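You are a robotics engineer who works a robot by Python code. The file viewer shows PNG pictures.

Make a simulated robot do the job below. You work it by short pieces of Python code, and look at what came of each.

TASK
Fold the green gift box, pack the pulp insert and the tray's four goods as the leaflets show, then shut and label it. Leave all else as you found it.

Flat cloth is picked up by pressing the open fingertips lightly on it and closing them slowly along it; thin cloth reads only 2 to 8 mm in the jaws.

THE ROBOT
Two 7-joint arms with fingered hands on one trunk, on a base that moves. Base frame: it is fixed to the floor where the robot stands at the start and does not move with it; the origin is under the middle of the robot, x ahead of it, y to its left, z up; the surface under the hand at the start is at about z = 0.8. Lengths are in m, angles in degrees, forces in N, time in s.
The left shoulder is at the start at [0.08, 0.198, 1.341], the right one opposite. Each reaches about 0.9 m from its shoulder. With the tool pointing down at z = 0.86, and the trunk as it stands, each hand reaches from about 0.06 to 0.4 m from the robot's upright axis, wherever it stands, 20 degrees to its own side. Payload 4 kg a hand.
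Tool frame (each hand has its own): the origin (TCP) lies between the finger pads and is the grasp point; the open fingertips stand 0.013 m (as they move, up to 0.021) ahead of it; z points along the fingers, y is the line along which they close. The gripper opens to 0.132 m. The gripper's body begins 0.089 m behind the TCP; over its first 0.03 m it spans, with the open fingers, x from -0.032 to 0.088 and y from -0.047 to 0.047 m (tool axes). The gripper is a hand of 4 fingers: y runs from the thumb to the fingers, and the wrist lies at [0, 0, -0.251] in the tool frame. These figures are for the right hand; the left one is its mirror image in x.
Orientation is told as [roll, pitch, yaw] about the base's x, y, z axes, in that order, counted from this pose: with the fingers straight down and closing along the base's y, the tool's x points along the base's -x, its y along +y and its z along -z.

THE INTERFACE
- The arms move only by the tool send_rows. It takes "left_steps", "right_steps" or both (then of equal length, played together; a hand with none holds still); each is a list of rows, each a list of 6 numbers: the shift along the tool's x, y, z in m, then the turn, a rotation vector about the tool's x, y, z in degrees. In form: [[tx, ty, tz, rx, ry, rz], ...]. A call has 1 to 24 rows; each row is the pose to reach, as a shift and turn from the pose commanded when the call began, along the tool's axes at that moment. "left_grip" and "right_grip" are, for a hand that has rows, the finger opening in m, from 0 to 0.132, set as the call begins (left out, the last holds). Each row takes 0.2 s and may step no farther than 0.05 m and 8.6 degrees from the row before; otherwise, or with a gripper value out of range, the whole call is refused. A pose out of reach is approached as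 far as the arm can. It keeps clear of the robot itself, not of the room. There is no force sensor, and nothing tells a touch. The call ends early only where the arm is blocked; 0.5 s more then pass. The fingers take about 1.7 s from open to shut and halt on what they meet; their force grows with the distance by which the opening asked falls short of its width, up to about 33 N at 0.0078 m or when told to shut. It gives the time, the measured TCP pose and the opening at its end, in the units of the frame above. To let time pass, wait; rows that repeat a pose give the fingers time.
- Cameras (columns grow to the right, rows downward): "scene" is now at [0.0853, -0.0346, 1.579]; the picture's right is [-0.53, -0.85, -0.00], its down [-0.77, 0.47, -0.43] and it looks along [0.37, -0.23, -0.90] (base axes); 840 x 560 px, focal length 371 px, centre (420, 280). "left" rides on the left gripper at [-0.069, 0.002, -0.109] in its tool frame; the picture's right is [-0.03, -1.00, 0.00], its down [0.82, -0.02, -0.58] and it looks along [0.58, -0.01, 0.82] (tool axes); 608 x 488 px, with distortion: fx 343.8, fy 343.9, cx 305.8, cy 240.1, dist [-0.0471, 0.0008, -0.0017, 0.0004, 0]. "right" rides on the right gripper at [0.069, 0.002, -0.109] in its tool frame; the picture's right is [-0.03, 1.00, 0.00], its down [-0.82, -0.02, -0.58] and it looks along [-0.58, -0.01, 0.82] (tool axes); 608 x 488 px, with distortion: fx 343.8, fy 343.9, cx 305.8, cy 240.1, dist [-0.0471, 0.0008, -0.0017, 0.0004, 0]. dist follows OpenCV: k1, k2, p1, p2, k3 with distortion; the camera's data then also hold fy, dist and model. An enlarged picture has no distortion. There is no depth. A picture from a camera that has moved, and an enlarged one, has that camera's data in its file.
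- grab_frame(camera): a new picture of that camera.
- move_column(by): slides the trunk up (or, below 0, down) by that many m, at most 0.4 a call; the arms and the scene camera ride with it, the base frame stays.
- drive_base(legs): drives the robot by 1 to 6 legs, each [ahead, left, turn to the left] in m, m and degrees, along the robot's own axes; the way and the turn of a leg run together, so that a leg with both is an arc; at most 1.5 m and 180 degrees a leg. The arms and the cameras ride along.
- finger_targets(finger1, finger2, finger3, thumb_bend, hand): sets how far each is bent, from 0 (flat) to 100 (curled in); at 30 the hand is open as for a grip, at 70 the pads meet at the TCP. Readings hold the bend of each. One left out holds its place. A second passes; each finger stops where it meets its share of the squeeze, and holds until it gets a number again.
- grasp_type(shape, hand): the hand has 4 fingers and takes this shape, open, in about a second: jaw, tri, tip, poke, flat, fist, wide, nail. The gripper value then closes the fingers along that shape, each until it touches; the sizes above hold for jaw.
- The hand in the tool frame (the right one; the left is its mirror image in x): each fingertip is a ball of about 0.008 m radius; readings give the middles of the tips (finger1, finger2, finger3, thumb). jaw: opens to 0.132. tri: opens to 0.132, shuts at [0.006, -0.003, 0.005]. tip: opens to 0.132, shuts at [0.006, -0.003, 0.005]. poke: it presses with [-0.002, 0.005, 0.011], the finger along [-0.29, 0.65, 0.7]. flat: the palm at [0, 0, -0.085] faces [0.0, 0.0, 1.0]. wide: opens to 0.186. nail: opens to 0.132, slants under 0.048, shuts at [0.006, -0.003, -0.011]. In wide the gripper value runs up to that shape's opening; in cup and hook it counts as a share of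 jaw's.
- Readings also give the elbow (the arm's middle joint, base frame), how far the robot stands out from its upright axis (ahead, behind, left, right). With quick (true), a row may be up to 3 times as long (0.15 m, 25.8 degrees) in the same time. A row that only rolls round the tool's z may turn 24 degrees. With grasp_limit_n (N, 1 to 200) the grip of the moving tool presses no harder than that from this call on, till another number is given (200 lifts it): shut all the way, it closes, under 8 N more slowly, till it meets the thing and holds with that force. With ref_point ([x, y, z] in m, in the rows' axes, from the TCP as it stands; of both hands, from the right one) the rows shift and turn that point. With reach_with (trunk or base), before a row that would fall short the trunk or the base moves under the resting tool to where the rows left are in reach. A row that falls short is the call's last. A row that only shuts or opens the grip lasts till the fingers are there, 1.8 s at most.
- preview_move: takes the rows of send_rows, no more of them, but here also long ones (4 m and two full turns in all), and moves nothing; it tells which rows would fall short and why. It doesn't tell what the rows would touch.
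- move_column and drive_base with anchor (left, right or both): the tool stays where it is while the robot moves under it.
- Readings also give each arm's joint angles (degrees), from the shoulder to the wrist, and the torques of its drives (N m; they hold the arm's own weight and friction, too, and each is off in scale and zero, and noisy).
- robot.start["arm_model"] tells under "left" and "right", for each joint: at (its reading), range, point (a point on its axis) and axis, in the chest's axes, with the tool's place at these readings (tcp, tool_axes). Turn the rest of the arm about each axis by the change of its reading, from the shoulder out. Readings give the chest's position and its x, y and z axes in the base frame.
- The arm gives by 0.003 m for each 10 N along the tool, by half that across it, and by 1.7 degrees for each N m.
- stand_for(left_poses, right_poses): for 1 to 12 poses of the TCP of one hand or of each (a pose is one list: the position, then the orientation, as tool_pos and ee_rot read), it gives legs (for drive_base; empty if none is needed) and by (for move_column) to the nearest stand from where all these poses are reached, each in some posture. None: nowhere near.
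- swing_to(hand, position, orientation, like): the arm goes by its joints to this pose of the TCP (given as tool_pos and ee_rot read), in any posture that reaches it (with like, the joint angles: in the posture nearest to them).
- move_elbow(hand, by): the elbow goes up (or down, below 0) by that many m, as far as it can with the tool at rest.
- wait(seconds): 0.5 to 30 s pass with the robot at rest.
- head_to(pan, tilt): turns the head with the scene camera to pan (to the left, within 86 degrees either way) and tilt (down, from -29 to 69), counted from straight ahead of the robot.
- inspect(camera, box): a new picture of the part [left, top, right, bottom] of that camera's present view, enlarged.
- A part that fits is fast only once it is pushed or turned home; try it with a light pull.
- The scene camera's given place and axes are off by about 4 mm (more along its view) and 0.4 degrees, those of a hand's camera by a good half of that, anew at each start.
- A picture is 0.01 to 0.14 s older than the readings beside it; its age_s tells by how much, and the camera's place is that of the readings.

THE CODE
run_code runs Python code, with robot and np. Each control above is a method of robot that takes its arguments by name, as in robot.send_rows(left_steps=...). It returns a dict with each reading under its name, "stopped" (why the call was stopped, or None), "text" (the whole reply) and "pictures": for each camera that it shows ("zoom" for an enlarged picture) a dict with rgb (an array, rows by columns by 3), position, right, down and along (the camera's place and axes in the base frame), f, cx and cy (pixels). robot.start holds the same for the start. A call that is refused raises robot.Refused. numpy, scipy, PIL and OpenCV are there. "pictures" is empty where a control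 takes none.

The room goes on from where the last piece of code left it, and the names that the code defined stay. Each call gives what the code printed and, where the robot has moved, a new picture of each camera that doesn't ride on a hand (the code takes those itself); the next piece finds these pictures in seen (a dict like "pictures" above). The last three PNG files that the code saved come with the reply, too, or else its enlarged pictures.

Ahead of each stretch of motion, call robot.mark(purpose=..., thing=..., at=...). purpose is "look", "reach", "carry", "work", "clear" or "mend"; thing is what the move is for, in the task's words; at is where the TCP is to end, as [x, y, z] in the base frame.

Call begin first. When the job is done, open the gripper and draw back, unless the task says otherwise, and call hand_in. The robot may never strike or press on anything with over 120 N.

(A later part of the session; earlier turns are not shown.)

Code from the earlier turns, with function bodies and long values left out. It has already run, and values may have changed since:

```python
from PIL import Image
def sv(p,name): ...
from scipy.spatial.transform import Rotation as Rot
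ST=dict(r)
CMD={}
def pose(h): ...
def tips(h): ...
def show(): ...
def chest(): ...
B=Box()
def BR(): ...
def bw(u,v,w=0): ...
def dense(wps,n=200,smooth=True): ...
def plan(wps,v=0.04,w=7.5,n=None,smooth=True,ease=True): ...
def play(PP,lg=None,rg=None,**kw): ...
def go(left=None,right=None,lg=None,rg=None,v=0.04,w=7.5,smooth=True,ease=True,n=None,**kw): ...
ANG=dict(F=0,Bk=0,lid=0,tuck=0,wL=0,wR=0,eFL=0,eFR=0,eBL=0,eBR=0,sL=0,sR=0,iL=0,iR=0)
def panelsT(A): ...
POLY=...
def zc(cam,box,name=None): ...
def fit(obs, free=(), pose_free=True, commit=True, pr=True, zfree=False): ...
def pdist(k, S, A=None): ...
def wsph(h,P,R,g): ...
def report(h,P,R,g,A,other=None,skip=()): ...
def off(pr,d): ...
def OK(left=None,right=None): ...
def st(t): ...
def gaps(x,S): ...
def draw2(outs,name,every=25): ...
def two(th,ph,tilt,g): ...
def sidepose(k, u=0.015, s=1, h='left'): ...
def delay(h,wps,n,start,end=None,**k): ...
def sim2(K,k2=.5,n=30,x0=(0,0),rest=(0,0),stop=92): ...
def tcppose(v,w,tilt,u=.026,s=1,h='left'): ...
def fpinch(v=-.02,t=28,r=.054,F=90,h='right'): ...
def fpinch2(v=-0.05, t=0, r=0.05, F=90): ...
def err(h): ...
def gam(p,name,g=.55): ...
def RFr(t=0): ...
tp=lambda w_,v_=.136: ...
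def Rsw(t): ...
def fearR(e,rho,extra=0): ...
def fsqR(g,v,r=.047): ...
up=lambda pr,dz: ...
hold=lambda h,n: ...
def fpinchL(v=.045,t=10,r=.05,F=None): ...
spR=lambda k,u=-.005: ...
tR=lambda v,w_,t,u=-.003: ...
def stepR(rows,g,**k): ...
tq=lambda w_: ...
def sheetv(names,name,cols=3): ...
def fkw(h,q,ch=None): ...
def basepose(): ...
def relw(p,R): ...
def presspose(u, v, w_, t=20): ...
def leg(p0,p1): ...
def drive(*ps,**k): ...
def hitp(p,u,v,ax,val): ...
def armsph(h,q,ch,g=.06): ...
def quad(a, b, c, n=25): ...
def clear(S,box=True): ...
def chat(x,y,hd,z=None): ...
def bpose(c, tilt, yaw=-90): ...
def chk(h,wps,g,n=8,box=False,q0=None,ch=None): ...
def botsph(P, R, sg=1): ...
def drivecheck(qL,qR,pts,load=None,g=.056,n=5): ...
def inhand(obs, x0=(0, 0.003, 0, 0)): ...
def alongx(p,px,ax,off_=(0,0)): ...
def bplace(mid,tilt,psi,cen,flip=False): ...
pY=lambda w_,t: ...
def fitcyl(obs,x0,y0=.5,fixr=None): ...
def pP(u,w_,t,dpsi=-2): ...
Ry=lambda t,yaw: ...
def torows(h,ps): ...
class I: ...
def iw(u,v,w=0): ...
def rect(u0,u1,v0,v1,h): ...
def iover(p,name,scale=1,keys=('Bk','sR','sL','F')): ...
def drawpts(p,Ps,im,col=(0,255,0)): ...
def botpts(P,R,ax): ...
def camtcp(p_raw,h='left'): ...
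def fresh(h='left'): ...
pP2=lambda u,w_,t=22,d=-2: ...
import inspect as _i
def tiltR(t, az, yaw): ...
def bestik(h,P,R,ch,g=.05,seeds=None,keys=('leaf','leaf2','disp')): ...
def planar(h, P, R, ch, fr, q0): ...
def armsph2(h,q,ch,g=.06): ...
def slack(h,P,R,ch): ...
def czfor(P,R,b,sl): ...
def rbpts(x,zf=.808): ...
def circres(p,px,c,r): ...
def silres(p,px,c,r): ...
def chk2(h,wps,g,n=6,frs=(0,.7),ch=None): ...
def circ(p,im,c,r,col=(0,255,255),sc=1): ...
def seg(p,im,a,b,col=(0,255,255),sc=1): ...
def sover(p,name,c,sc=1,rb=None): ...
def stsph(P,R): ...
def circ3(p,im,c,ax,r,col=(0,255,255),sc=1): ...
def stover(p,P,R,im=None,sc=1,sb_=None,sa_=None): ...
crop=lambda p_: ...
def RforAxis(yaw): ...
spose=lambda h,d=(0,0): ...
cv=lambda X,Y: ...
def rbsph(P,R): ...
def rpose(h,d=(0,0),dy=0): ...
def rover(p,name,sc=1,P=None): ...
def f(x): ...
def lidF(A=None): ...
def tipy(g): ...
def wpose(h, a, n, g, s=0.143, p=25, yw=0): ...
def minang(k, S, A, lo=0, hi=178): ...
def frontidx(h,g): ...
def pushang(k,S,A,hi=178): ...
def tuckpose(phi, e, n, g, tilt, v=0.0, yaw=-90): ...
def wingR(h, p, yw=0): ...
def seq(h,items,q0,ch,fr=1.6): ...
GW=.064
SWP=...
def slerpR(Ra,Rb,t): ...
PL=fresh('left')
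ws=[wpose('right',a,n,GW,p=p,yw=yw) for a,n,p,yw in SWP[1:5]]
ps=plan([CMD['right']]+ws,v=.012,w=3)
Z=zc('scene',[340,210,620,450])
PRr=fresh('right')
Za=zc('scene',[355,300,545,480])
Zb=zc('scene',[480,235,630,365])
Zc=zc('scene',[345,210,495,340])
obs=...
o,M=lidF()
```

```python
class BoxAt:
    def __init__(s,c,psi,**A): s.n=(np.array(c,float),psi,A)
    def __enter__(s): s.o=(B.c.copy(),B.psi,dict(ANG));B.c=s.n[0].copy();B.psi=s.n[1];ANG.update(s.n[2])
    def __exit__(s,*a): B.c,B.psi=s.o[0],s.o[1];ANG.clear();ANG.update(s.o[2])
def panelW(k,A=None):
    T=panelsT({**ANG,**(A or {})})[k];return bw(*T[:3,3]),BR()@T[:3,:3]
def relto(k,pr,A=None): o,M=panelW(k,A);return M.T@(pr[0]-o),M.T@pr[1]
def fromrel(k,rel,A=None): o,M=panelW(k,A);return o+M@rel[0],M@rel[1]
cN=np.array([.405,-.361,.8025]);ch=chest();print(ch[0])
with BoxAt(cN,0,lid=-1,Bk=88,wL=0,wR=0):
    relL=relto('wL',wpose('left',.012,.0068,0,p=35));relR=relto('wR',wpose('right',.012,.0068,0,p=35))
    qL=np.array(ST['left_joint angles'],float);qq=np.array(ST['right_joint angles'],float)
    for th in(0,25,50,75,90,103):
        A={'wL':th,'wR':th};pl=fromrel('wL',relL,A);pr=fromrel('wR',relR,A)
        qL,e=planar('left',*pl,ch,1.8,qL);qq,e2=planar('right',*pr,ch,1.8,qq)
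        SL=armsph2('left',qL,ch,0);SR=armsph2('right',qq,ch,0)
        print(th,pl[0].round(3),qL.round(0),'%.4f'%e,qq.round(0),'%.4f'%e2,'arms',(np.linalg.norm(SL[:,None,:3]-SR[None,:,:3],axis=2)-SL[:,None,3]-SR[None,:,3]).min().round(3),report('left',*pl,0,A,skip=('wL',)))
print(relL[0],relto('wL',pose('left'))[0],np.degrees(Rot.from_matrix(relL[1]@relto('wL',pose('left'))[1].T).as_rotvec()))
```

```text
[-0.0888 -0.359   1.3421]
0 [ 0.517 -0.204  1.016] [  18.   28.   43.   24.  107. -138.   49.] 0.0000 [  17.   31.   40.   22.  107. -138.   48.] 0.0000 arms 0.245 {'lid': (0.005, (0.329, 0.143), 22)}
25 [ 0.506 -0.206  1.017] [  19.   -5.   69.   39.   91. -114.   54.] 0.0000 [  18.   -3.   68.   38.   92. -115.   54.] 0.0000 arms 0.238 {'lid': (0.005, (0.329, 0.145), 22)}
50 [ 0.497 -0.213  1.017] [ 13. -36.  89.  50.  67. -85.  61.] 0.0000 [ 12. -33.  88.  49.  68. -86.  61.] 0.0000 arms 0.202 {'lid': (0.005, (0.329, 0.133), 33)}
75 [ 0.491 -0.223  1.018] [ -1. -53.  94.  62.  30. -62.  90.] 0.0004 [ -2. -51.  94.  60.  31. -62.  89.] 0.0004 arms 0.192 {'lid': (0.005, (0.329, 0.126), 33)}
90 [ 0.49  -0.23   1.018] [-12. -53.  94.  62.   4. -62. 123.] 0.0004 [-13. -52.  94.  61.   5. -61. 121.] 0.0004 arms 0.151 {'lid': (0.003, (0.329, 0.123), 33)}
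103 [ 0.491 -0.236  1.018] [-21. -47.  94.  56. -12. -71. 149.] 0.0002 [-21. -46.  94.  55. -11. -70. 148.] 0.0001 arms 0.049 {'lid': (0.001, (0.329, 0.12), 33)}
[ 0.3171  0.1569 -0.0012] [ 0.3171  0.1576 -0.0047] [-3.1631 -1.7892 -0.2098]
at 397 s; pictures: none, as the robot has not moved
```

```python
for pit,dd in[(52,.022),(58,.025),(63,.03)]:
  print('pitch',pit)
  with BoxAt(cN,0,lid=-1,Bk=88,wL=0,wR=0):
    relL=relto('wL',wpose('left',dd,.0068,0,p=pit,s=.14));relR=relto('wR',wpose('right',dd,.0068,0,p=pit,s=.14))
    qL=np.array(ST['left_joint angles'],float);qq=np.array(ST['right_joint angles'],float)
    for th in(0,12,25,50,75,90,108):
        A={'wL':th,'wR':th};pl=fromrel('wL',relL,A);pr=fromrel('wR',relR,A)
        qL,e=planar('left',*pl,ch,1.6,qL);qq,e2=planar('right',*pr,ch,1.6,qq)
        SL=armsph2('left',qL,ch,0);SR=armsph2('right',qq,ch,0)
        print(th,pl[0].round(3),qL.round(0),'%.4f'%e,'%.4f'%e2,'arms',(np.linalg.norm(SL[:,None,:3]-SR[None,:,:3],axis=2)-SL[:,None,3]-SR[None,:,3]).min().round(3),report('left',*pl,0,A,skip=('wL',)))
```

```text
pitch 52
0 [ 0.517 -0.191  1.018] [  14.   26.   48.   30.   97. -145.   58.] 0.0000 0.0000 arms 0.245 {}
12 [ 0.509 -0.192  1.019] [  14.   13.   58.   37.   91. -137.   64.] 0.0000 0.0000 arms 0.245 {}
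25 [ 0.5   -0.195  1.019] [  14.   -0.   68.   43.   83. -127.   69.] 0.0000 0.0000 arms 0.245 {}
50 [ 0.487 -0.205  1.02 ] [   9.  -24.   84.   53.   61. -108.   82.] 0.0000 0.0000 arms 0.226 {}
75 [ 0.479 -0.22   1.02 ] [ -2. -38.  93.  58.  36. -93. 107.] 0.0000 0.0000 arms 0.192 {}
90 [ 0.478 -0.23   1.02 ] [-11. -38.  93.  58.  21. -93. 129.] 0.0000 0.0000 arms 0.151 {}
108 [ 0.48  -0.242  1.02 ] [ -19.  -29.   88.   55.   10. -103.  156.] 0.0000 0.0000 arms 0.034 {'lid': (0.009, (0.326, 0.116), 33)}
pitch 58
0 [ 0.517 -0.188  1.02 ] [  12.   26.   50.   31.   93. -147.   60.] 0.0000 0.0000 arms 0.245 {}
12 [ 0.508 -0.188  1.02 ] [  12.   14.   59.   37.   88. -141.   67.] 0.0000 0.0000 arms 0.245 {}
25 [ 0.499 -0.192  1.021] [  12.    2.   68.   43.   80. -133.   74.] 0.0000 0.0000 arms 0.245 {}
50 [ 0.484 -0.203  1.022] [   7.  -18.   82.   52.   61. -116.   89.] 0.0000 0.0000 arms 0.234 {}
75 [ 0.476 -0.219  1.022] [  -3.  -31.   90.   56.   39. -105.  113.] 0.0000 0.0000 arms 0.191 {}
90 [ 0.474 -0.23   1.022] [ -10.  -31.   90.   56.   28. -105.  133.] 0.0000 0.0000 arms 0.151 {}
108 [ 0.476 -0.244  1.022] [ -18.  -23.   86.   54.   19. -112.  159.] 0.0000 0.0000 arms 0.045 {}
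pitch 63
0 [ 0.517 -0.182  1.022] [  11.   26.   51.   32.   89. -149.   62.] 0.0000 0.0000 arms 0.245 {}
12 [ 0.507 -0.183  1.022] [  11.   15.   60.   37.   85. -144.   70.] 0.0000 0.0000 arms 0.245 {}
25 [ 0.497 -0.187  1.023] [  10.    4.   68.   42.   79. -137.   78.] 0.0000 0.0000 arms 0.245 {}
50 [ 0.48  -0.199  1.023] [   6.  -14.   81.   51.   62. -124.   95.] 0.0000 0.0000 arms 0.238 {}
75 [ 0.471 -0.218  1.024] [  -3.  -25.   88.   55.   43. -115.  119.] 0.0000 0.0000 arms 0.192 {}
90 [ 0.469 -0.23   1.024] [ -10.  -25.   88.   55.   34. -115.  137.] 0.0000 0.0000 arms 0.151 {}
108 [ 0.471 -0.245  1.024] [ -17.  -19.   84.   52.   27. -121.  162.] 0.0000 0.0000 arms 0.053 {}
at 397 s; pictures: none, as the robot has not moved
```

```python
PIT,DD=52,.022
def DD_(): pass
DDp=.022
```

```text
at 397 s; pictures: none, as the robot has not moved
```

```python
def DD(p):
    d=p.get('dist');return np.zeros(5) if d is None else np.array(d,float)
print(PL.keys(),Za.keys(),DD(PL),DD(Za))
iover(Za,'a.png',keys=None)
with BoxAt(cN,0,lid=-1,Bk=88,wL=0,wR=0):
    relL=relto('wL',wpose('left',DDp,.0068,0,p=PIT,s=.14));relR=relto('wR',wpose('right',DDp,.0068,0,p=PIT,s=.14))
A1={'wL':4,'wR':4}
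tL=fromrel('wL',relL,A1);tR=fromrel('wR',relR,A1)
rw=[wpose('right',.066,-.008,.045,p=45,s=.2),(off(tR,.085)[0],tR[1]),off(tR,.04),tR]
P,Rs=dense([CMD['right']]+rw,17)
for i in range(len(P)): print(P[i].round(3),report('right',P[i],Rs[i].as_matrix(),.045,{'wR':4}))
P,Rs=dense([CMD['left'],tL],4)
for i in range(len(P)): print(P[i].round(3),report('left',P[i],Rs[i].as_matrix(),.03,{'wL':4}))
chk('right',rw,.045,n=4);chk('left',[tL],.03,n=2);print(OK(left=[tL],right=rw))
```

```text
dict_keys(['position', 'right', 'down', 'along', 'f', 'cx', 'cy', 'fy', 'dist', 'model', 'age_s', 'rgb']) dict_keys(['position', 'right', 'down', 'along', 'f', 'cx', 'cy', 'age_s', 'rgb']) [-0.0471  0.0008 -0.0017  0.0004  0.    ] [0. 0. 0. 0. 0.]
[ 0.498 -0.512  1.016] {'lid': (0.009, (0.334, -0.139), 11), 'wR': (0.001, (0.362, -0.186), 18)}
[ 0.498 -0.526  1.027] {'wR': (0.004, (0.361, -0.177), 15)}
[ 0.497 -0.538  1.036] {'wR': (0.006, (0.366, -0.181), 14)}
[ 0.494 -0.55   1.045] {'wR': (0.01, (0.37, -0.184), 13)}
[ 0.491 -0.559  1.053] {}
[ 0.488 -0.567  1.06 ] {}
[ 0.483 -0.572  1.066] {}
[ 0.478 -0.575  1.072] {}
[ 0.472 -0.575  1.076] {}
[ 0.458 -0.575  1.08 ] {}
[ 0.442 -0.575  1.084] {}
[ 0.432 -0.575  1.085] {}
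[ 0.433 -0.571  1.08 ] {}
[ 0.435 -0.558  1.063] {}
[ 0.438 -0.545  1.046] {}
[ 0.441 -0.535  1.032] {}
[ 0.443 -0.524  1.018] {}
[ 0.513 -0.205  1.016] {'wL': (0.01, (0.329, 0.14), 33)}
[ 0.513 -0.2    1.017] {'wL': (0.011, (0.328, 0.144), 33)}
[ 0.514 -0.196  1.017] {}
[ 0.515 -0.192  1.018] {}
0.0000 [ 0.498 -0.512  1.016] [  17.   26.   50.   13.  109. -137.   46.] {'leaf': 0.448, 'leaf2': 0.358, 'disp': 0.713}
0.0000 [ 0.491 -0.559  1.053] [  21.   19.   65.   14.  107. -141.   55.] {'leaf': 0.501, 'leaf2': 0.404, 'disp': 0.761}
0.0000 [ 0.472 -0.575  1.076] [  22.    8.   80.   18.  103. -144.   63.] {'leaf': 0.526, 'leaf2': 0.435, 'disp': 0.778}
0.0000 [ 0.433 -0.571  1.08 ] [  21.   -7.   94.   25.  101. -147.   71.] {'leaf': 0.535, 'leaf2': 0.461, 'disp': 0.772}
0.0000 [ 0.443 -0.524  1.018] [  15.  -11.   84.   35.   89. -134.   63.] {'leaf': 0.478, 'leaf2': 0.406, 'disp': 0.713}
0.0000 [ 0.513 -0.205  1.016] [  18.   28.   45.   21.  107. -139.   50.] {'leaf': 0.116, 'leaf2': 0.255, 'disp': 0.282}
0.0000 [ 0.514 -0.198  1.017] [  16.   30.   45.   21.  102. -143.   51.] {'leaf': 0.119, 'leaf2': 0.255, 'disp': 0.318}
0.0000 [ 0.515 -0.192  1.018] [  13.   32.   46.   21.   97. -147.   51.] {'leaf': 0.124, 'leaf2': 0.255, 'disp': 0.338}
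every row is in reach
True
at 397 s; pictures: scene, a.png
```

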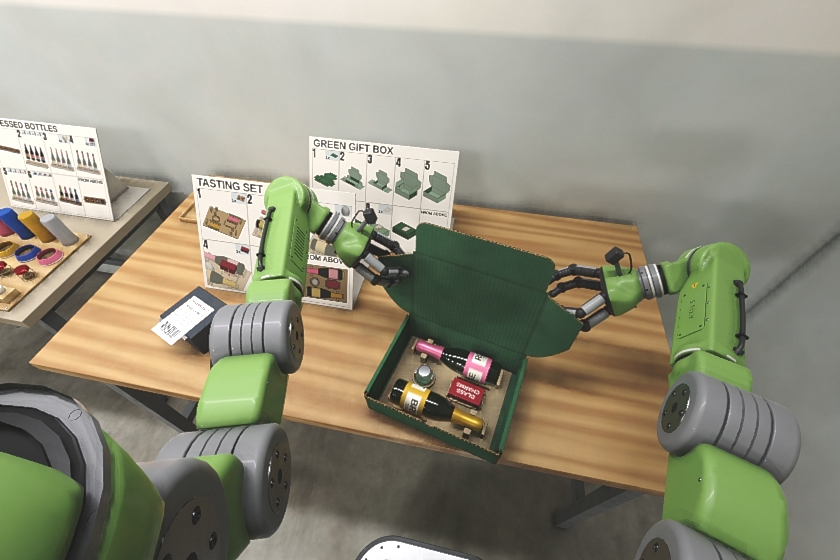

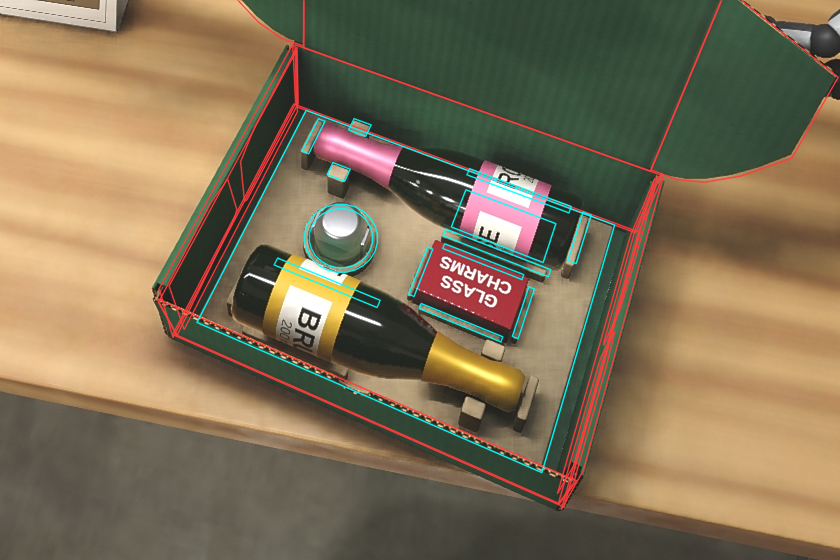

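```python
robot.mark(purpose='mend',thing='lid wings of the green gift box',at=list(map(float,tR[0])))
pr=plan([CMD['right']]+rw,v=.025,w=6);n=len(pr)
r=play(dict(left=delay('left',[tL],n,3,n-1,v=.02,w=6),right=pr),.03,.042);show()
PL=fresh('left');PRr=fresh('right')
Za=zc('scene',[340,215,620,470]);iover(Za,'c.png',keys=None)
Image.fromarray(np.hstack([PL['rgb'],PRr['rgb']])).save('a.png')
```

```text
left [ 0.5156 -0.1897  1.0176] [-3.9, -37.5, -95.7] grip 0.031 err [ 0.0009  0.0026 -0.0007] q [13.2, 32.5, 46.2, 20.8, 96.3, -147.1, 50.3]
right [ 0.4428 -0.5238  1.0178] [-3.4, 38.0, -108.1] grip 0.0408 err [-0.      0.0002 -0.0005] q [14.9, -12.6, 86.5, 32.2, 87.6, -131.6, 60.1]
base [-0.0934, -0.359, -0.6] chest [-0.0896, -0.358, 1.3433] stopped None t 400.0
at 400 s; pictures: scene, c.png, a.png
```

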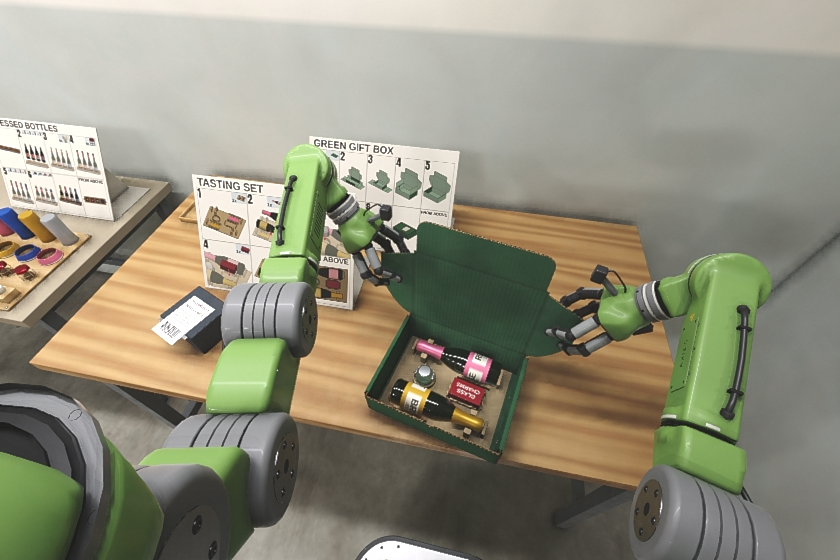

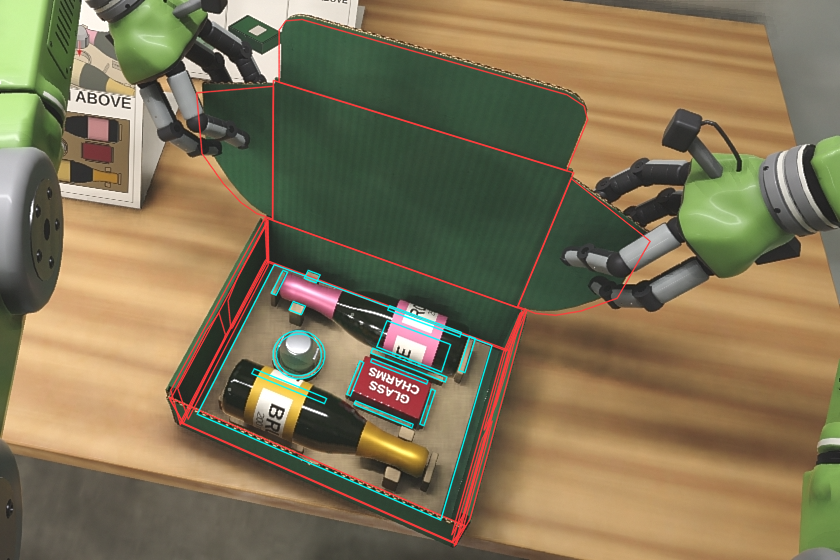

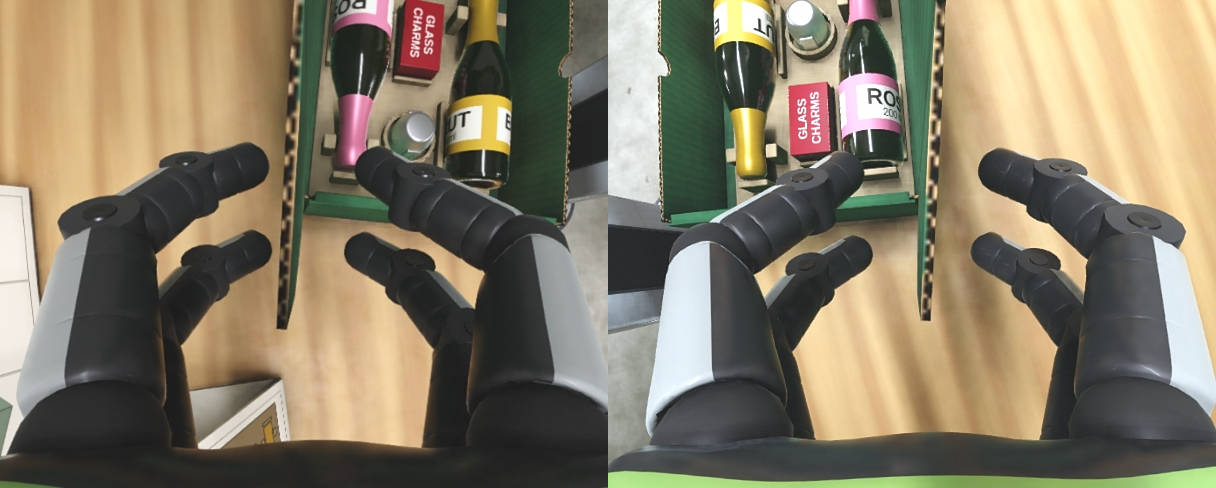

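```python
c1,psi1,A0=B.c.copy(),B.psi,dict(ANG)
def both(f,th):
    with BoxAt(c1+(cN-c1)*f,psi1*(1-f),lid=A0['lid']+(-1-A0['lid'])*f,Bk=A0['Bk']+(88-A0['Bk'])*f):
        A={'wL':th,'wR':th};return fromrel('wL',relL,A),fromrel('wR',relR,A)
ss=lambda x:(lambda t:t*t*(3-2*t))(np.clip(x,0,1))
N=13;path=[both(ss((i+1)/N),4+41*((i+1)/N)**1.5) for i in range(N)]
pl=[a for a,b in path];pr=[b for a,b in path]
print(OK(left=[pl[4],pl[8],pl[-1]],right=[pr[4],pr[8],pr[-1]]))
robot.mark(purpose='work',thing='lid wings of the green gift box',at=list(map(float,both(1,105)[0][0])))
r=play(dict(left=hold('left',4),right=hold('right',4)),0.0,0.0,grasp_limit_n=200)
r=play(dict(left=pl,right=pr),0.0,0.0);show()
B.c=cN.copy();B.psi=0;ANG.update(lid=-1,Bk=88,wL=45,wR=45,tuck=0,F=84.5)
Za=zc('scene',[340,205,620,460]);iover(Za,'c.png',keys=None)
PL=fresh('left');PRr=fresh('right');Image.fromarray(np.hstack([PL['rgb'],PRr['rgb']])).save('a.png')
```

```text
every row is in reach
True
left [ 0.4878 -0.1978  1.0172] [-1.8, -35.2, -44.2] grip 0.0025 err [-0.0015  0.0048 -0.0024] q [10.7, -15.2, 73.1, 58.8, 68.3, -116.7, 82.6]
right [ 0.4866 -0.5185  1.0194] [-2.0, 35.5, -135.8] grip 0.001 err [-0.0027  0.0009 -0.0002] q [9.1, -20.4, 88.2, 42.4, 64.1, -108.3, 75.1]
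base [-0.0934, -0.359, -0.6] chest [-0.0918, -0.3572, 1.3411] stopped None t 405.6
at 406 s; pictures: scene, c.png, a.png
```

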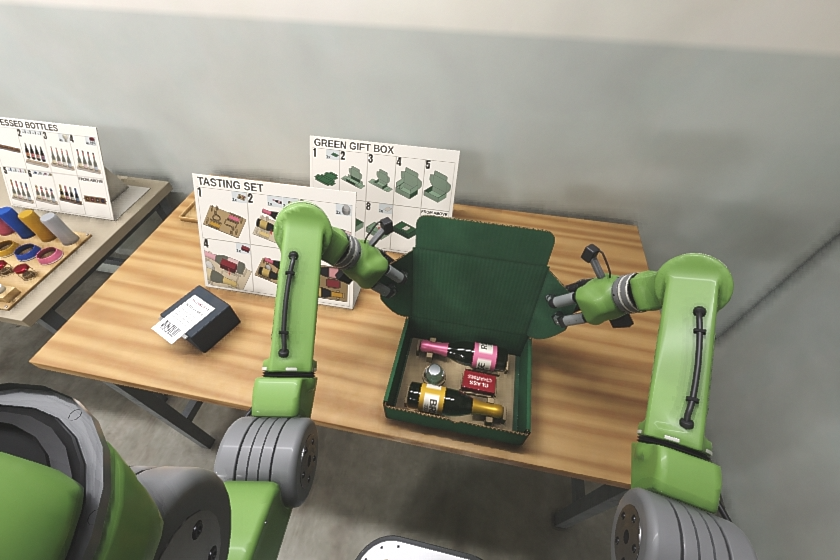

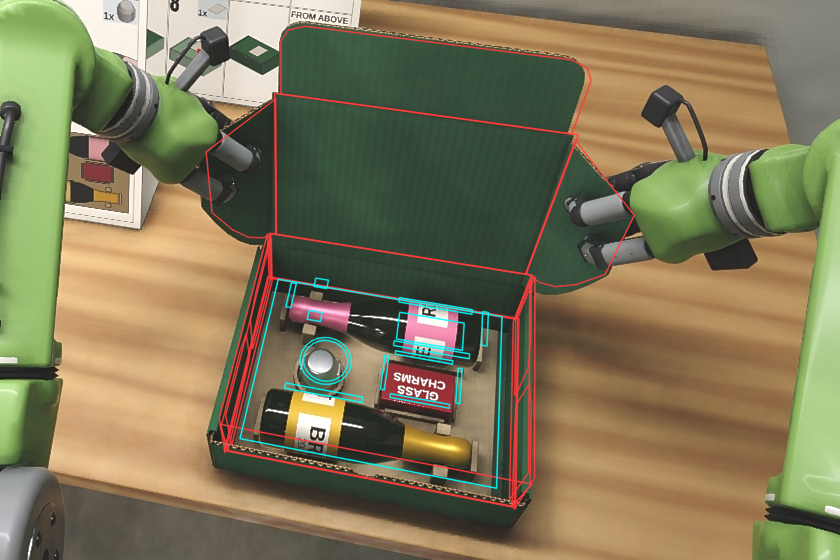

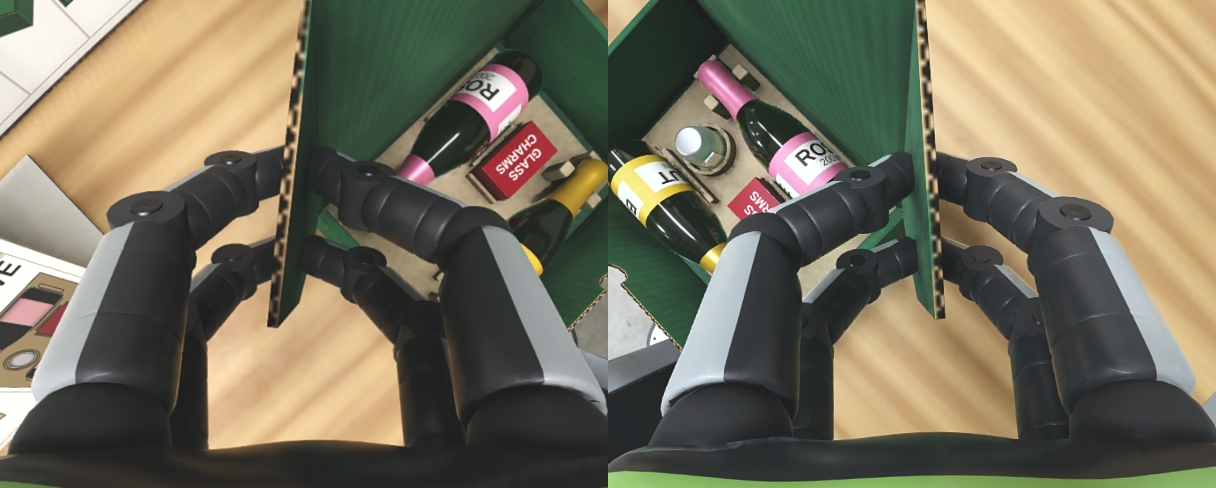

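```python
N=14;path=[both(1,45+60*(i+1)/N) for i in range(N)]
sh=lambda pr_,i,sg:(pr_[0]+np.array([-.004,sg*.001,0])*(i+1)/N,pr_[1])
pl=[sh(a,i,1) for i,(a,b) in enumerate(path)];pr=[sh(b,i,-1) for i,(a,b) in enumerate(path)]
if OK(left=[pl[3],pl[8],pl[-1]],right=[pr[3],pr[8],pr[-1]]):
    r=play(dict(left=pl,right=pr),0.0,0.0);show()
    ANG.update(wL=105,wR=105)
    Za=zc('scene',[340,205,620,460]);iover(Za,'c.png',keys=None)
    PL=fresh('left');PRr=fresh('right');Image.fromarray(np.hstack([PL['rgb'],PRr['rgb']])).save('a.png')
```

```text
every row is in reach
left [ 0.4756 -0.2377  1.0197] [1.8, -35.0, 13.8] grip 0.0032 err [ 0.0006  0.0018 -0.0004] q [-17.9, -26.7, 78.4, 66.3, 14.4, -106.9, 152.3]
right [ 0.4739 -0.4798  1.0196] [1.3, 35.3, 166.2] grip 0.0012 err [-0.0011  0.0027 -0.0005] q [-19.3, -34.2, 94.9, 50.2, 10.2, -97.2, 150.1]
base [-0.0934, -0.359, -0.6] chest [-0.0913, -0.3573, 1.3411] stopped None t 408.8
at 409 s; pictures: scene, c.png, a.png
```

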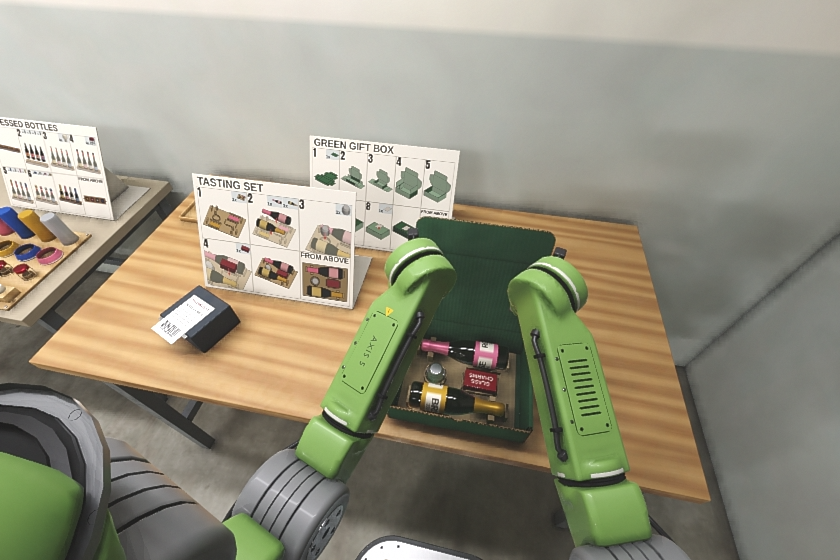

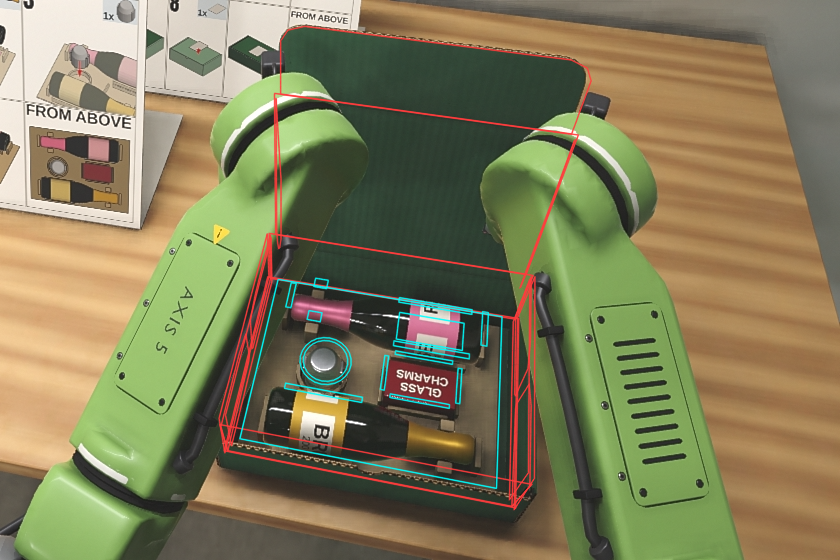

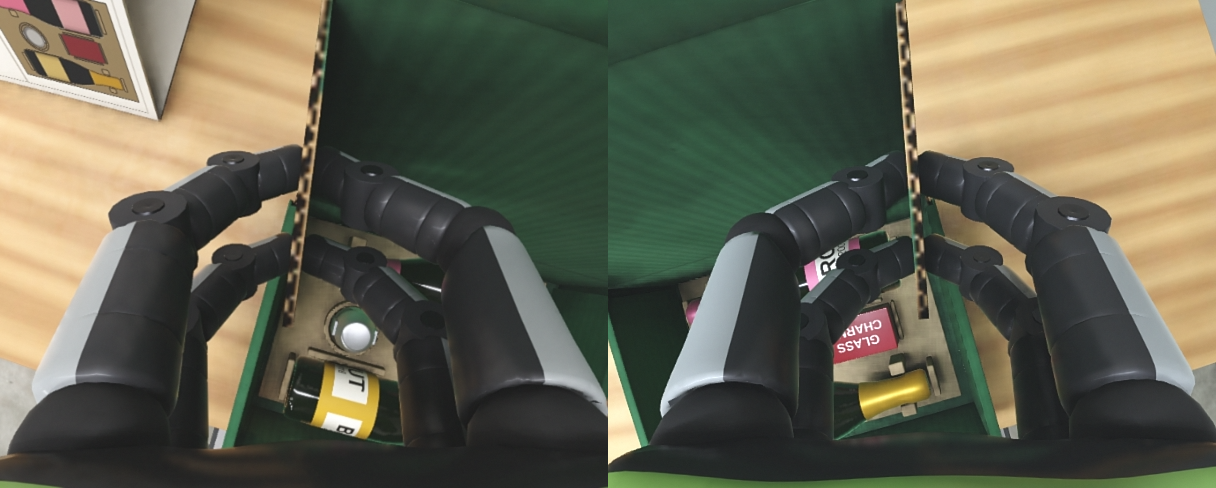

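```python
B.c=np.array([.393,-.360,.8025]);ANG.update(Bk=86,lid=-1.5)
GW=.058
def back(th,h): 
    pr_=both(1,th)[0 if h=='left' else 1];return (pr_[0]+np.array([-.004,0,0]),pr_[1])
W={}
for h,k in(('left','wL'),('right','wR')):
    b=back(54,h);so=wpose(h,.088,.043,GW,p=32,s=.10)
    o1=off(b,.045);o2=off(back(40,h),.085)
    W[h]=[back(88,h),back(70,h),b,o1,o2,(wpose(h,.098,.048,GW,p=40,s=.15,yw=15)),so]
    P,Rs=dense([b]+W[h][3:],13)
    if h=='left':
      for i in range(len(P)): print(P[i].round(3),[ (ra,report(h,P[i],Rs[i].as_matrix(),.045,{k:ra})) for ra in(40,55,68)])
    chk(h,W[h],.045,n=6)
print(OK(left=W['left'],right=W['right']))
```

```text
[ 0.481 -0.207  1.02 ] [(40, {'wL': (0.007, (0.303, 0.186), 0)}), (55, {}), (68, {'wL': (0.009, (0.302, 0.186), 11)})]
[ 0.464 -0.196  1.048] [(40, {'wL': (-0.0, (0.33, 0.208), 0)}), (55, {}), (68, {'wL': (0.007, (0.329, 0.21), 11)})]
[ 0.459 -0.183  1.067] [(40, {'wL': (0.011, (0.349, 0.22), 0)}), (55, {}), (68, {'wL': (0.009, (0.347, 0.221), 11)})]
[ 0.458 -0.171  1.083] [(40, {}), (55, {}), (68, {})]
[ 0.458 -0.159  1.088] [(40, {}), (55, {}), (68, {})]
[ 0.462 -0.146  1.083] [(40, {}), (55, {}), (68, {})]
[ 0.472 -0.132  1.071] [(40, {}), (55, {}), (68, {})]
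[ 0.483 -0.119  1.056] [(40, {}), (55, {}), (68, {})]
[ 0.492 -0.11   1.039] [(40, {}), (55, {}), (68, {})]
[ 0.497 -0.107  1.024] [(40, {}), (55, {}), (68, {})]
[ 0.5   -0.11   1.008] [(40, {}), (55, {}), (68, {})]
[ 0.502 -0.117  0.991] [(40, {}), (55, {}), (68, {})]
[ 0.502 -0.128  0.973] [(40, {}), (55, {}), (68, {})]
0.0000 [ 0.475 -0.239  1.02 ] [ -18.  -26.   78.   66.   14. -107.  153.] {'leaf': 0.211, 'leaf2': 0.312, 'disp': 0.426}
0.0000 [ 0.475 -0.221  1.02 ] [  -4.  -30.   77.   73.   38. -102.  114.] {'leaf': 0.194, 'leaf2': 0.313, 'disp': 0.393}
0.0000 [ 0.474 -0.201  1.031] [   8.  -23.   77.   66.   62. -113.   91.] {'leaf': 0.186, 'leaf2': 0.31, 'disp': 0.371}
0.0000 [ 0.458 -0.166  1.087] [  17.  -19.   87.   55.   82. -132.   90.] {'leaf': 0.202, 'leaf2': 0.346, 'disp': 0.368}
0.0000 [ 0.475 -0.128  1.067] [  25.   -2.   77.   39.   97. -138.   75.] {'leaf': 0.162, 'leaf2': 0.322, 'disp': 0.317}
0.0000 [ 0.498 -0.107  1.022] [  28.   20.   54.   25.  105. -141.   58.] {'leaf': 0.109, 'leaf2': 0.279, 'disp': 0.247}
0.0000 [ 0.502 -0.128  0.973] [  26.   43.   23.   17.  107. -141.   39.] {'leaf': 0.072, 'leaf2': 0.243, 'disp': 0.19}
0.0000 [ 0.475 -0.483  1.02 ] [-18. -33.  94.  50.  11. -97. 150.] {'leaf': 0.407, 'leaf2': 0.358, 'disp': 0.641}
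0.0000 [ 0.475 -0.501  1.02 ] [ -4. -38.  93.  57.  35. -93. 108.] {'leaf': 0.43, 'leaf2': 0.375, 'disp': 0.677}
0.0000 [ 0.474 -0.52   1.03 ] [   8.  -29.   92.   50.   59. -105.   84.] {'leaf': 0.454, 'leaf2': 0.399, 'disp': 0.702}
0.0000 [ 0.458 -0.556  1.086] [  16.  -20.   94.   46.   79. -127.   84.] {'leaf': 0.508, 'leaf2': 0.446, 'disp': 0.751}
0.0000 [ 0.475 -0.593  1.067] [  24.   -1.   82.   30.   94. -134.   70.] {'leaf': 0.539, 'leaf2': 0.447, 'disp': 0.787}
0.0000 [ 0.498 -0.613  1.022] [  26.   22.   56.   18.  102. -138.   52.] {'leaf': 0.551, 'leaf2': 0.429, 'disp': 0.804}
0.0000 [ 0.502 -0.592  0.973] [  25.   48.   18.   13.  104. -138.   34.] {'leaf': 0.519, 'leaf2': 0.395, 'disp': 0.785}
every row is in reach
True
at 409 s; pictures: scene
```

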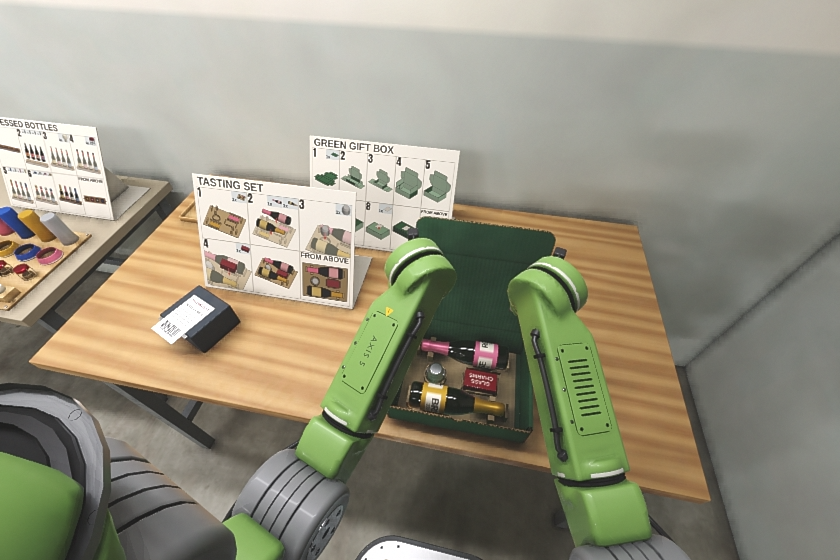

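```python
robot.mark(purpose='reach',thing='lid wings of the green gift box',at=list(map(float,W['left'][-1][0])))
r=go(left=W['left'],right=W['right'],lg=.047,rg=.047,v=.03,w=7);show()
Za=zc('scene',[365,205,585,352]);gam(Za,'a.png',.7)
Zb=zc('scene',[365,305,585,452]);gam(Zb,'b.png',.7)
PL=fresh('left');PRr=fresh('right');Image.fromarray(np.hstack([PL['rgb'],PRr['rgb']])).save('c.png')
```

```text
left [ 0.5047 -0.1243  0.9729] [-10.2, -57.3, -81.3] grip 0.0465 err [ 0.0024  0.0034 -0.    ] q [26.3, 42.8, 24.6, 15.4, 107.4, -141.7, 39.1]
right [ 0.502  -0.5918  0.9709] [-10.0, 57.8, -98.5] grip 0.047 err [-0.0003  0.0005 -0.002 ] q [24.5, 46.1, 25.2, 7.3, 102.9, -136.4, 31.9]
base [-0.0934, -0.359, -0.6] chest [-0.0888, -0.358, 1.3371] stopped None t 413.7
at 414 s; pictures: scene, a.png, b.png, c.png
```

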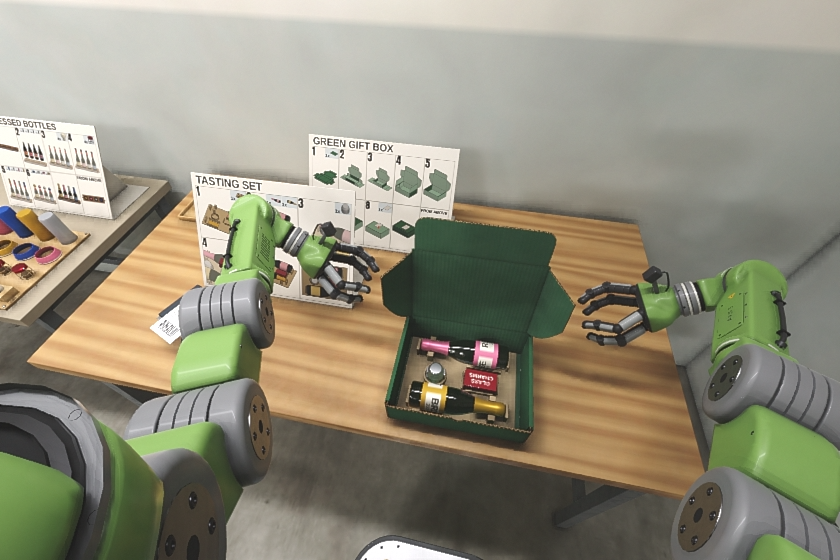

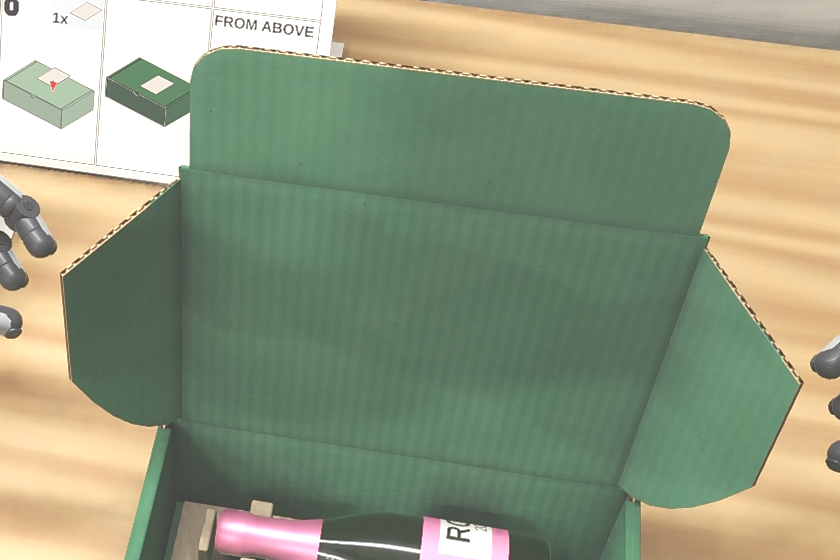

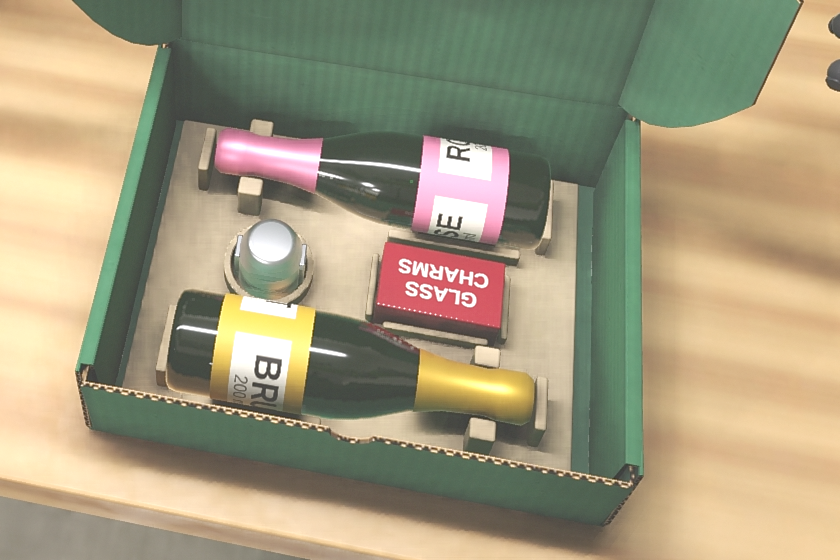

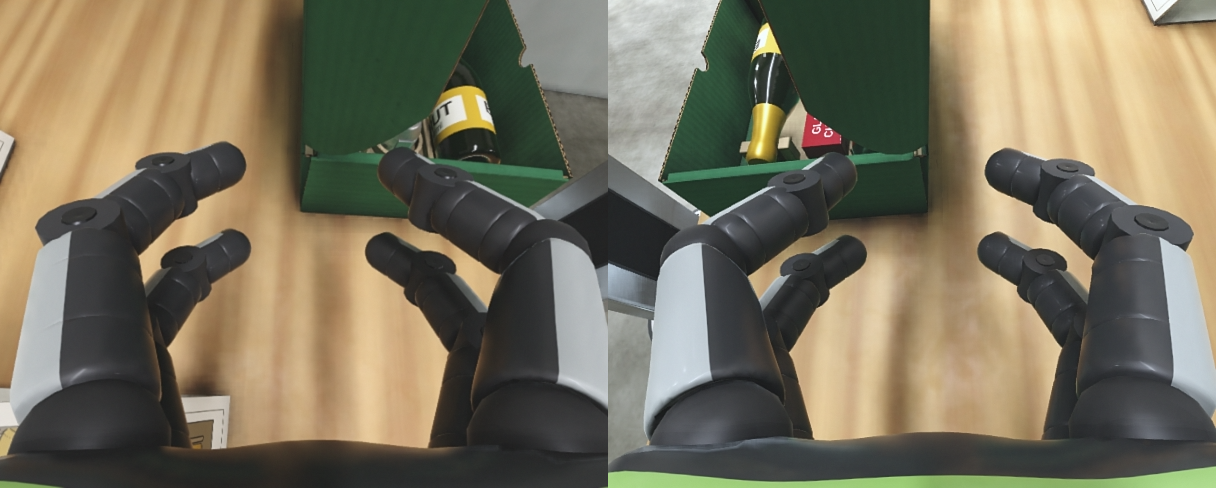

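```python
ANG.update(wL=50,wR=50)
obs=[(Zb,'F',(-.185,.137),(82,383)),(Zb,'F',(-.185,-.137),(636,483)),(Zb,'F',(-.102,-.137,-.0025),(604,524)),(Zb,'F',(-.102,.137,-.0025),(92,431)),
(Za,'lid',((.186,-.1),(.186,.1)),(300,438)),(Za,'lid',((.186,-.1),(.186,.1)),(560,477)),
(Za,'wR',(.353,-.2035),(799,386)),(Za,'wR',(.27,-.2035),(753,487)),(Za,'wR',(.379,-.1305),(704,250)),(Za,'lid',(.386,-.125),(699,235)),
(Za,'wL',(.353,.2035),(65,276)),(Za,'wL',(.27,.2035),(72,380)),(Za,'wL',(.379,.1305),(181,182)),(Za,'lid',(.386,.125),(191,170)),(Za,'tuck',((.463,-.1),(.463,.1)),(300,57)),(Za,'tuck',((.463,-.1),(.463,.1)),(650,102))]
fit(obs,free=('lid','Bk','F','wL','wR','tuck'))
iover(PL,'a.png',keys=None);iover(PRr,'b.png',keys=None)
o,M=lidF();print(((tips('left')-o)@M).round(4));print(((tips('right')-o)@M).round(4))
```

```text
c [ 0.3912 -0.3608  0.8025] psi 0.6 {'lid': 0.6, 'Bk': 85.5, 'F': 84.6, 'wL': 47.4, 'wR': 50.3, 'tuck': 0.6} res mm [ 1.3 -0.2 -0.8  0.4 -2.8  0.8  3.3  0.  -0.9 -0.5  1.3 -1.  -1.1  1.4  1.3 -1.2  0.6  0.7 -1.8 -0.1 -0.1  1.9 -0.5 -1.7 -1.  -0.1  0.7 -0.7]
[[ 0.0991  0.2202 -0.033 ]
 [ 0.0692  0.2397 -0.0335]
 [ 0.0703  0.2407  0.0299]
 [ 0.1014  0.2215  0.0297]]
[[ 0.0973 -0.2179 -0.0266]
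 [ 0.067  -0.2368 -0.0265]
 [ 0.0684 -0.2365  0.0363]
 [ 0.099  -0.2178  0.0357]]
at 414 s; pictures: a.png, b.png
```

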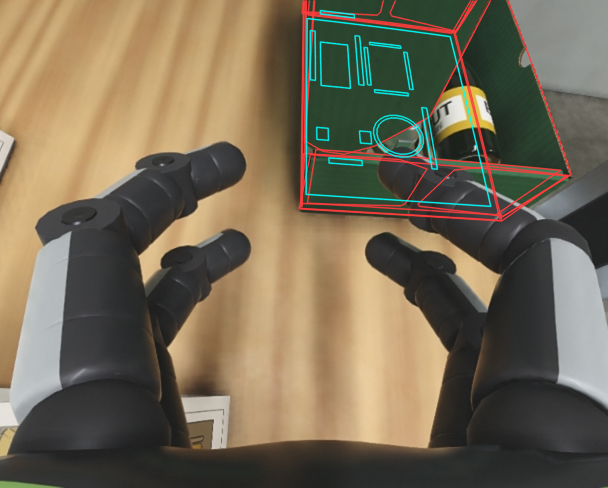

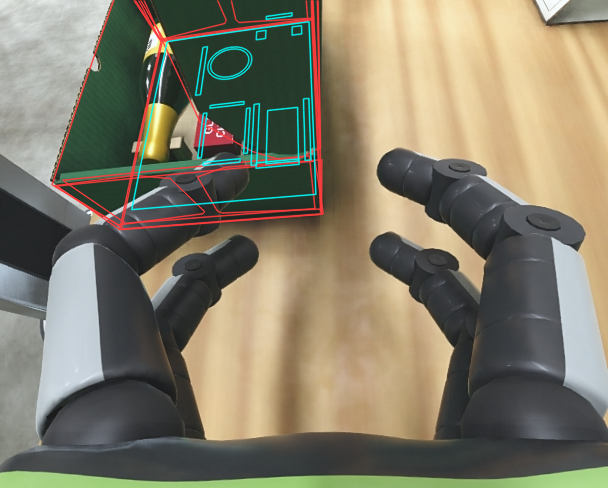

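```python
GW=.056
S1=[(.056,.040,.090,31),(.032,.049,.088,29),(.012,.054,.095,27),(-.002,.054,.105,25)]
W={h:[wpose(h,a,n,GW,p=p,s=s) for a,n,s,p in S1] for h in('left','right')}
for (a,n,s,p),pr in zip(S1,W['left']):
    S=wsph('left',*pr,GW);fi,oi=frontidx('left',GW);th=pushang('wL',S[fi],{});d,X=pdist('wL',S[fi],{'wL':th});i=d.argmin();print(th,(X[i,0]-.186).round(3),(abs(X[i,1])-.1305).round(3),report('left',*pr,GW,{'wL':th},skip=('wL',)))
if OK(left=W['left'],right=W['right']):
    robot.mark(purpose='work',thing='lid wings of the green gift box',at=list(map(float,wpose('left',-.047,.03,.025,p=18,s=.155)[0])))
    r=go(left=W['left'],right=W['right'],lg=GW,rg=GW,v=.012,w=3);show()
    ANG.update(wL=102,wR=102)
    Za=zc('scene',[340,205,620,460]);iover(Za,'a.png',keys=None)
    PL=fresh('left');PRr=fresh('right');Image.fromarray(np.hstack([PL['rgb'],PRr['rgb']])).save('c.png')
```

```text
45.0 0.09 0.069 {}
68.0 0.088 0.058 {}
88.0 0.095 0.055 {'lid': (0.011, (0.281, 0.142), 22)}
103.0 0.105 0.054 {'lid': (0.007, (0.291, 0.128), 22)}
every row is in reach
left [ 0.4868 -0.2167  0.9761] [-8.8, -64.6, -81.9] grip 0.0553 err [ 0.0011  0.0025 -0.001 ] q [19.9, 21.1, 42.7, 23.0, 114.0, -136.7, 43.5]
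right [ 0.488  -0.5001  0.977 ] [-8.9, 64.6, -97.4] grip 0.0564 err [-0.0006  0.0004 -0.0001] q [17.7, 24.4, 42.2, 18.1, 112.4, -135.0, 40.3]
base [-0.0934, -0.359, -0.6] chest [-0.0901, -0.3582, 1.3359] stopped None t 416.3
at 416 s; pictures: scene, a.png, c.png
```

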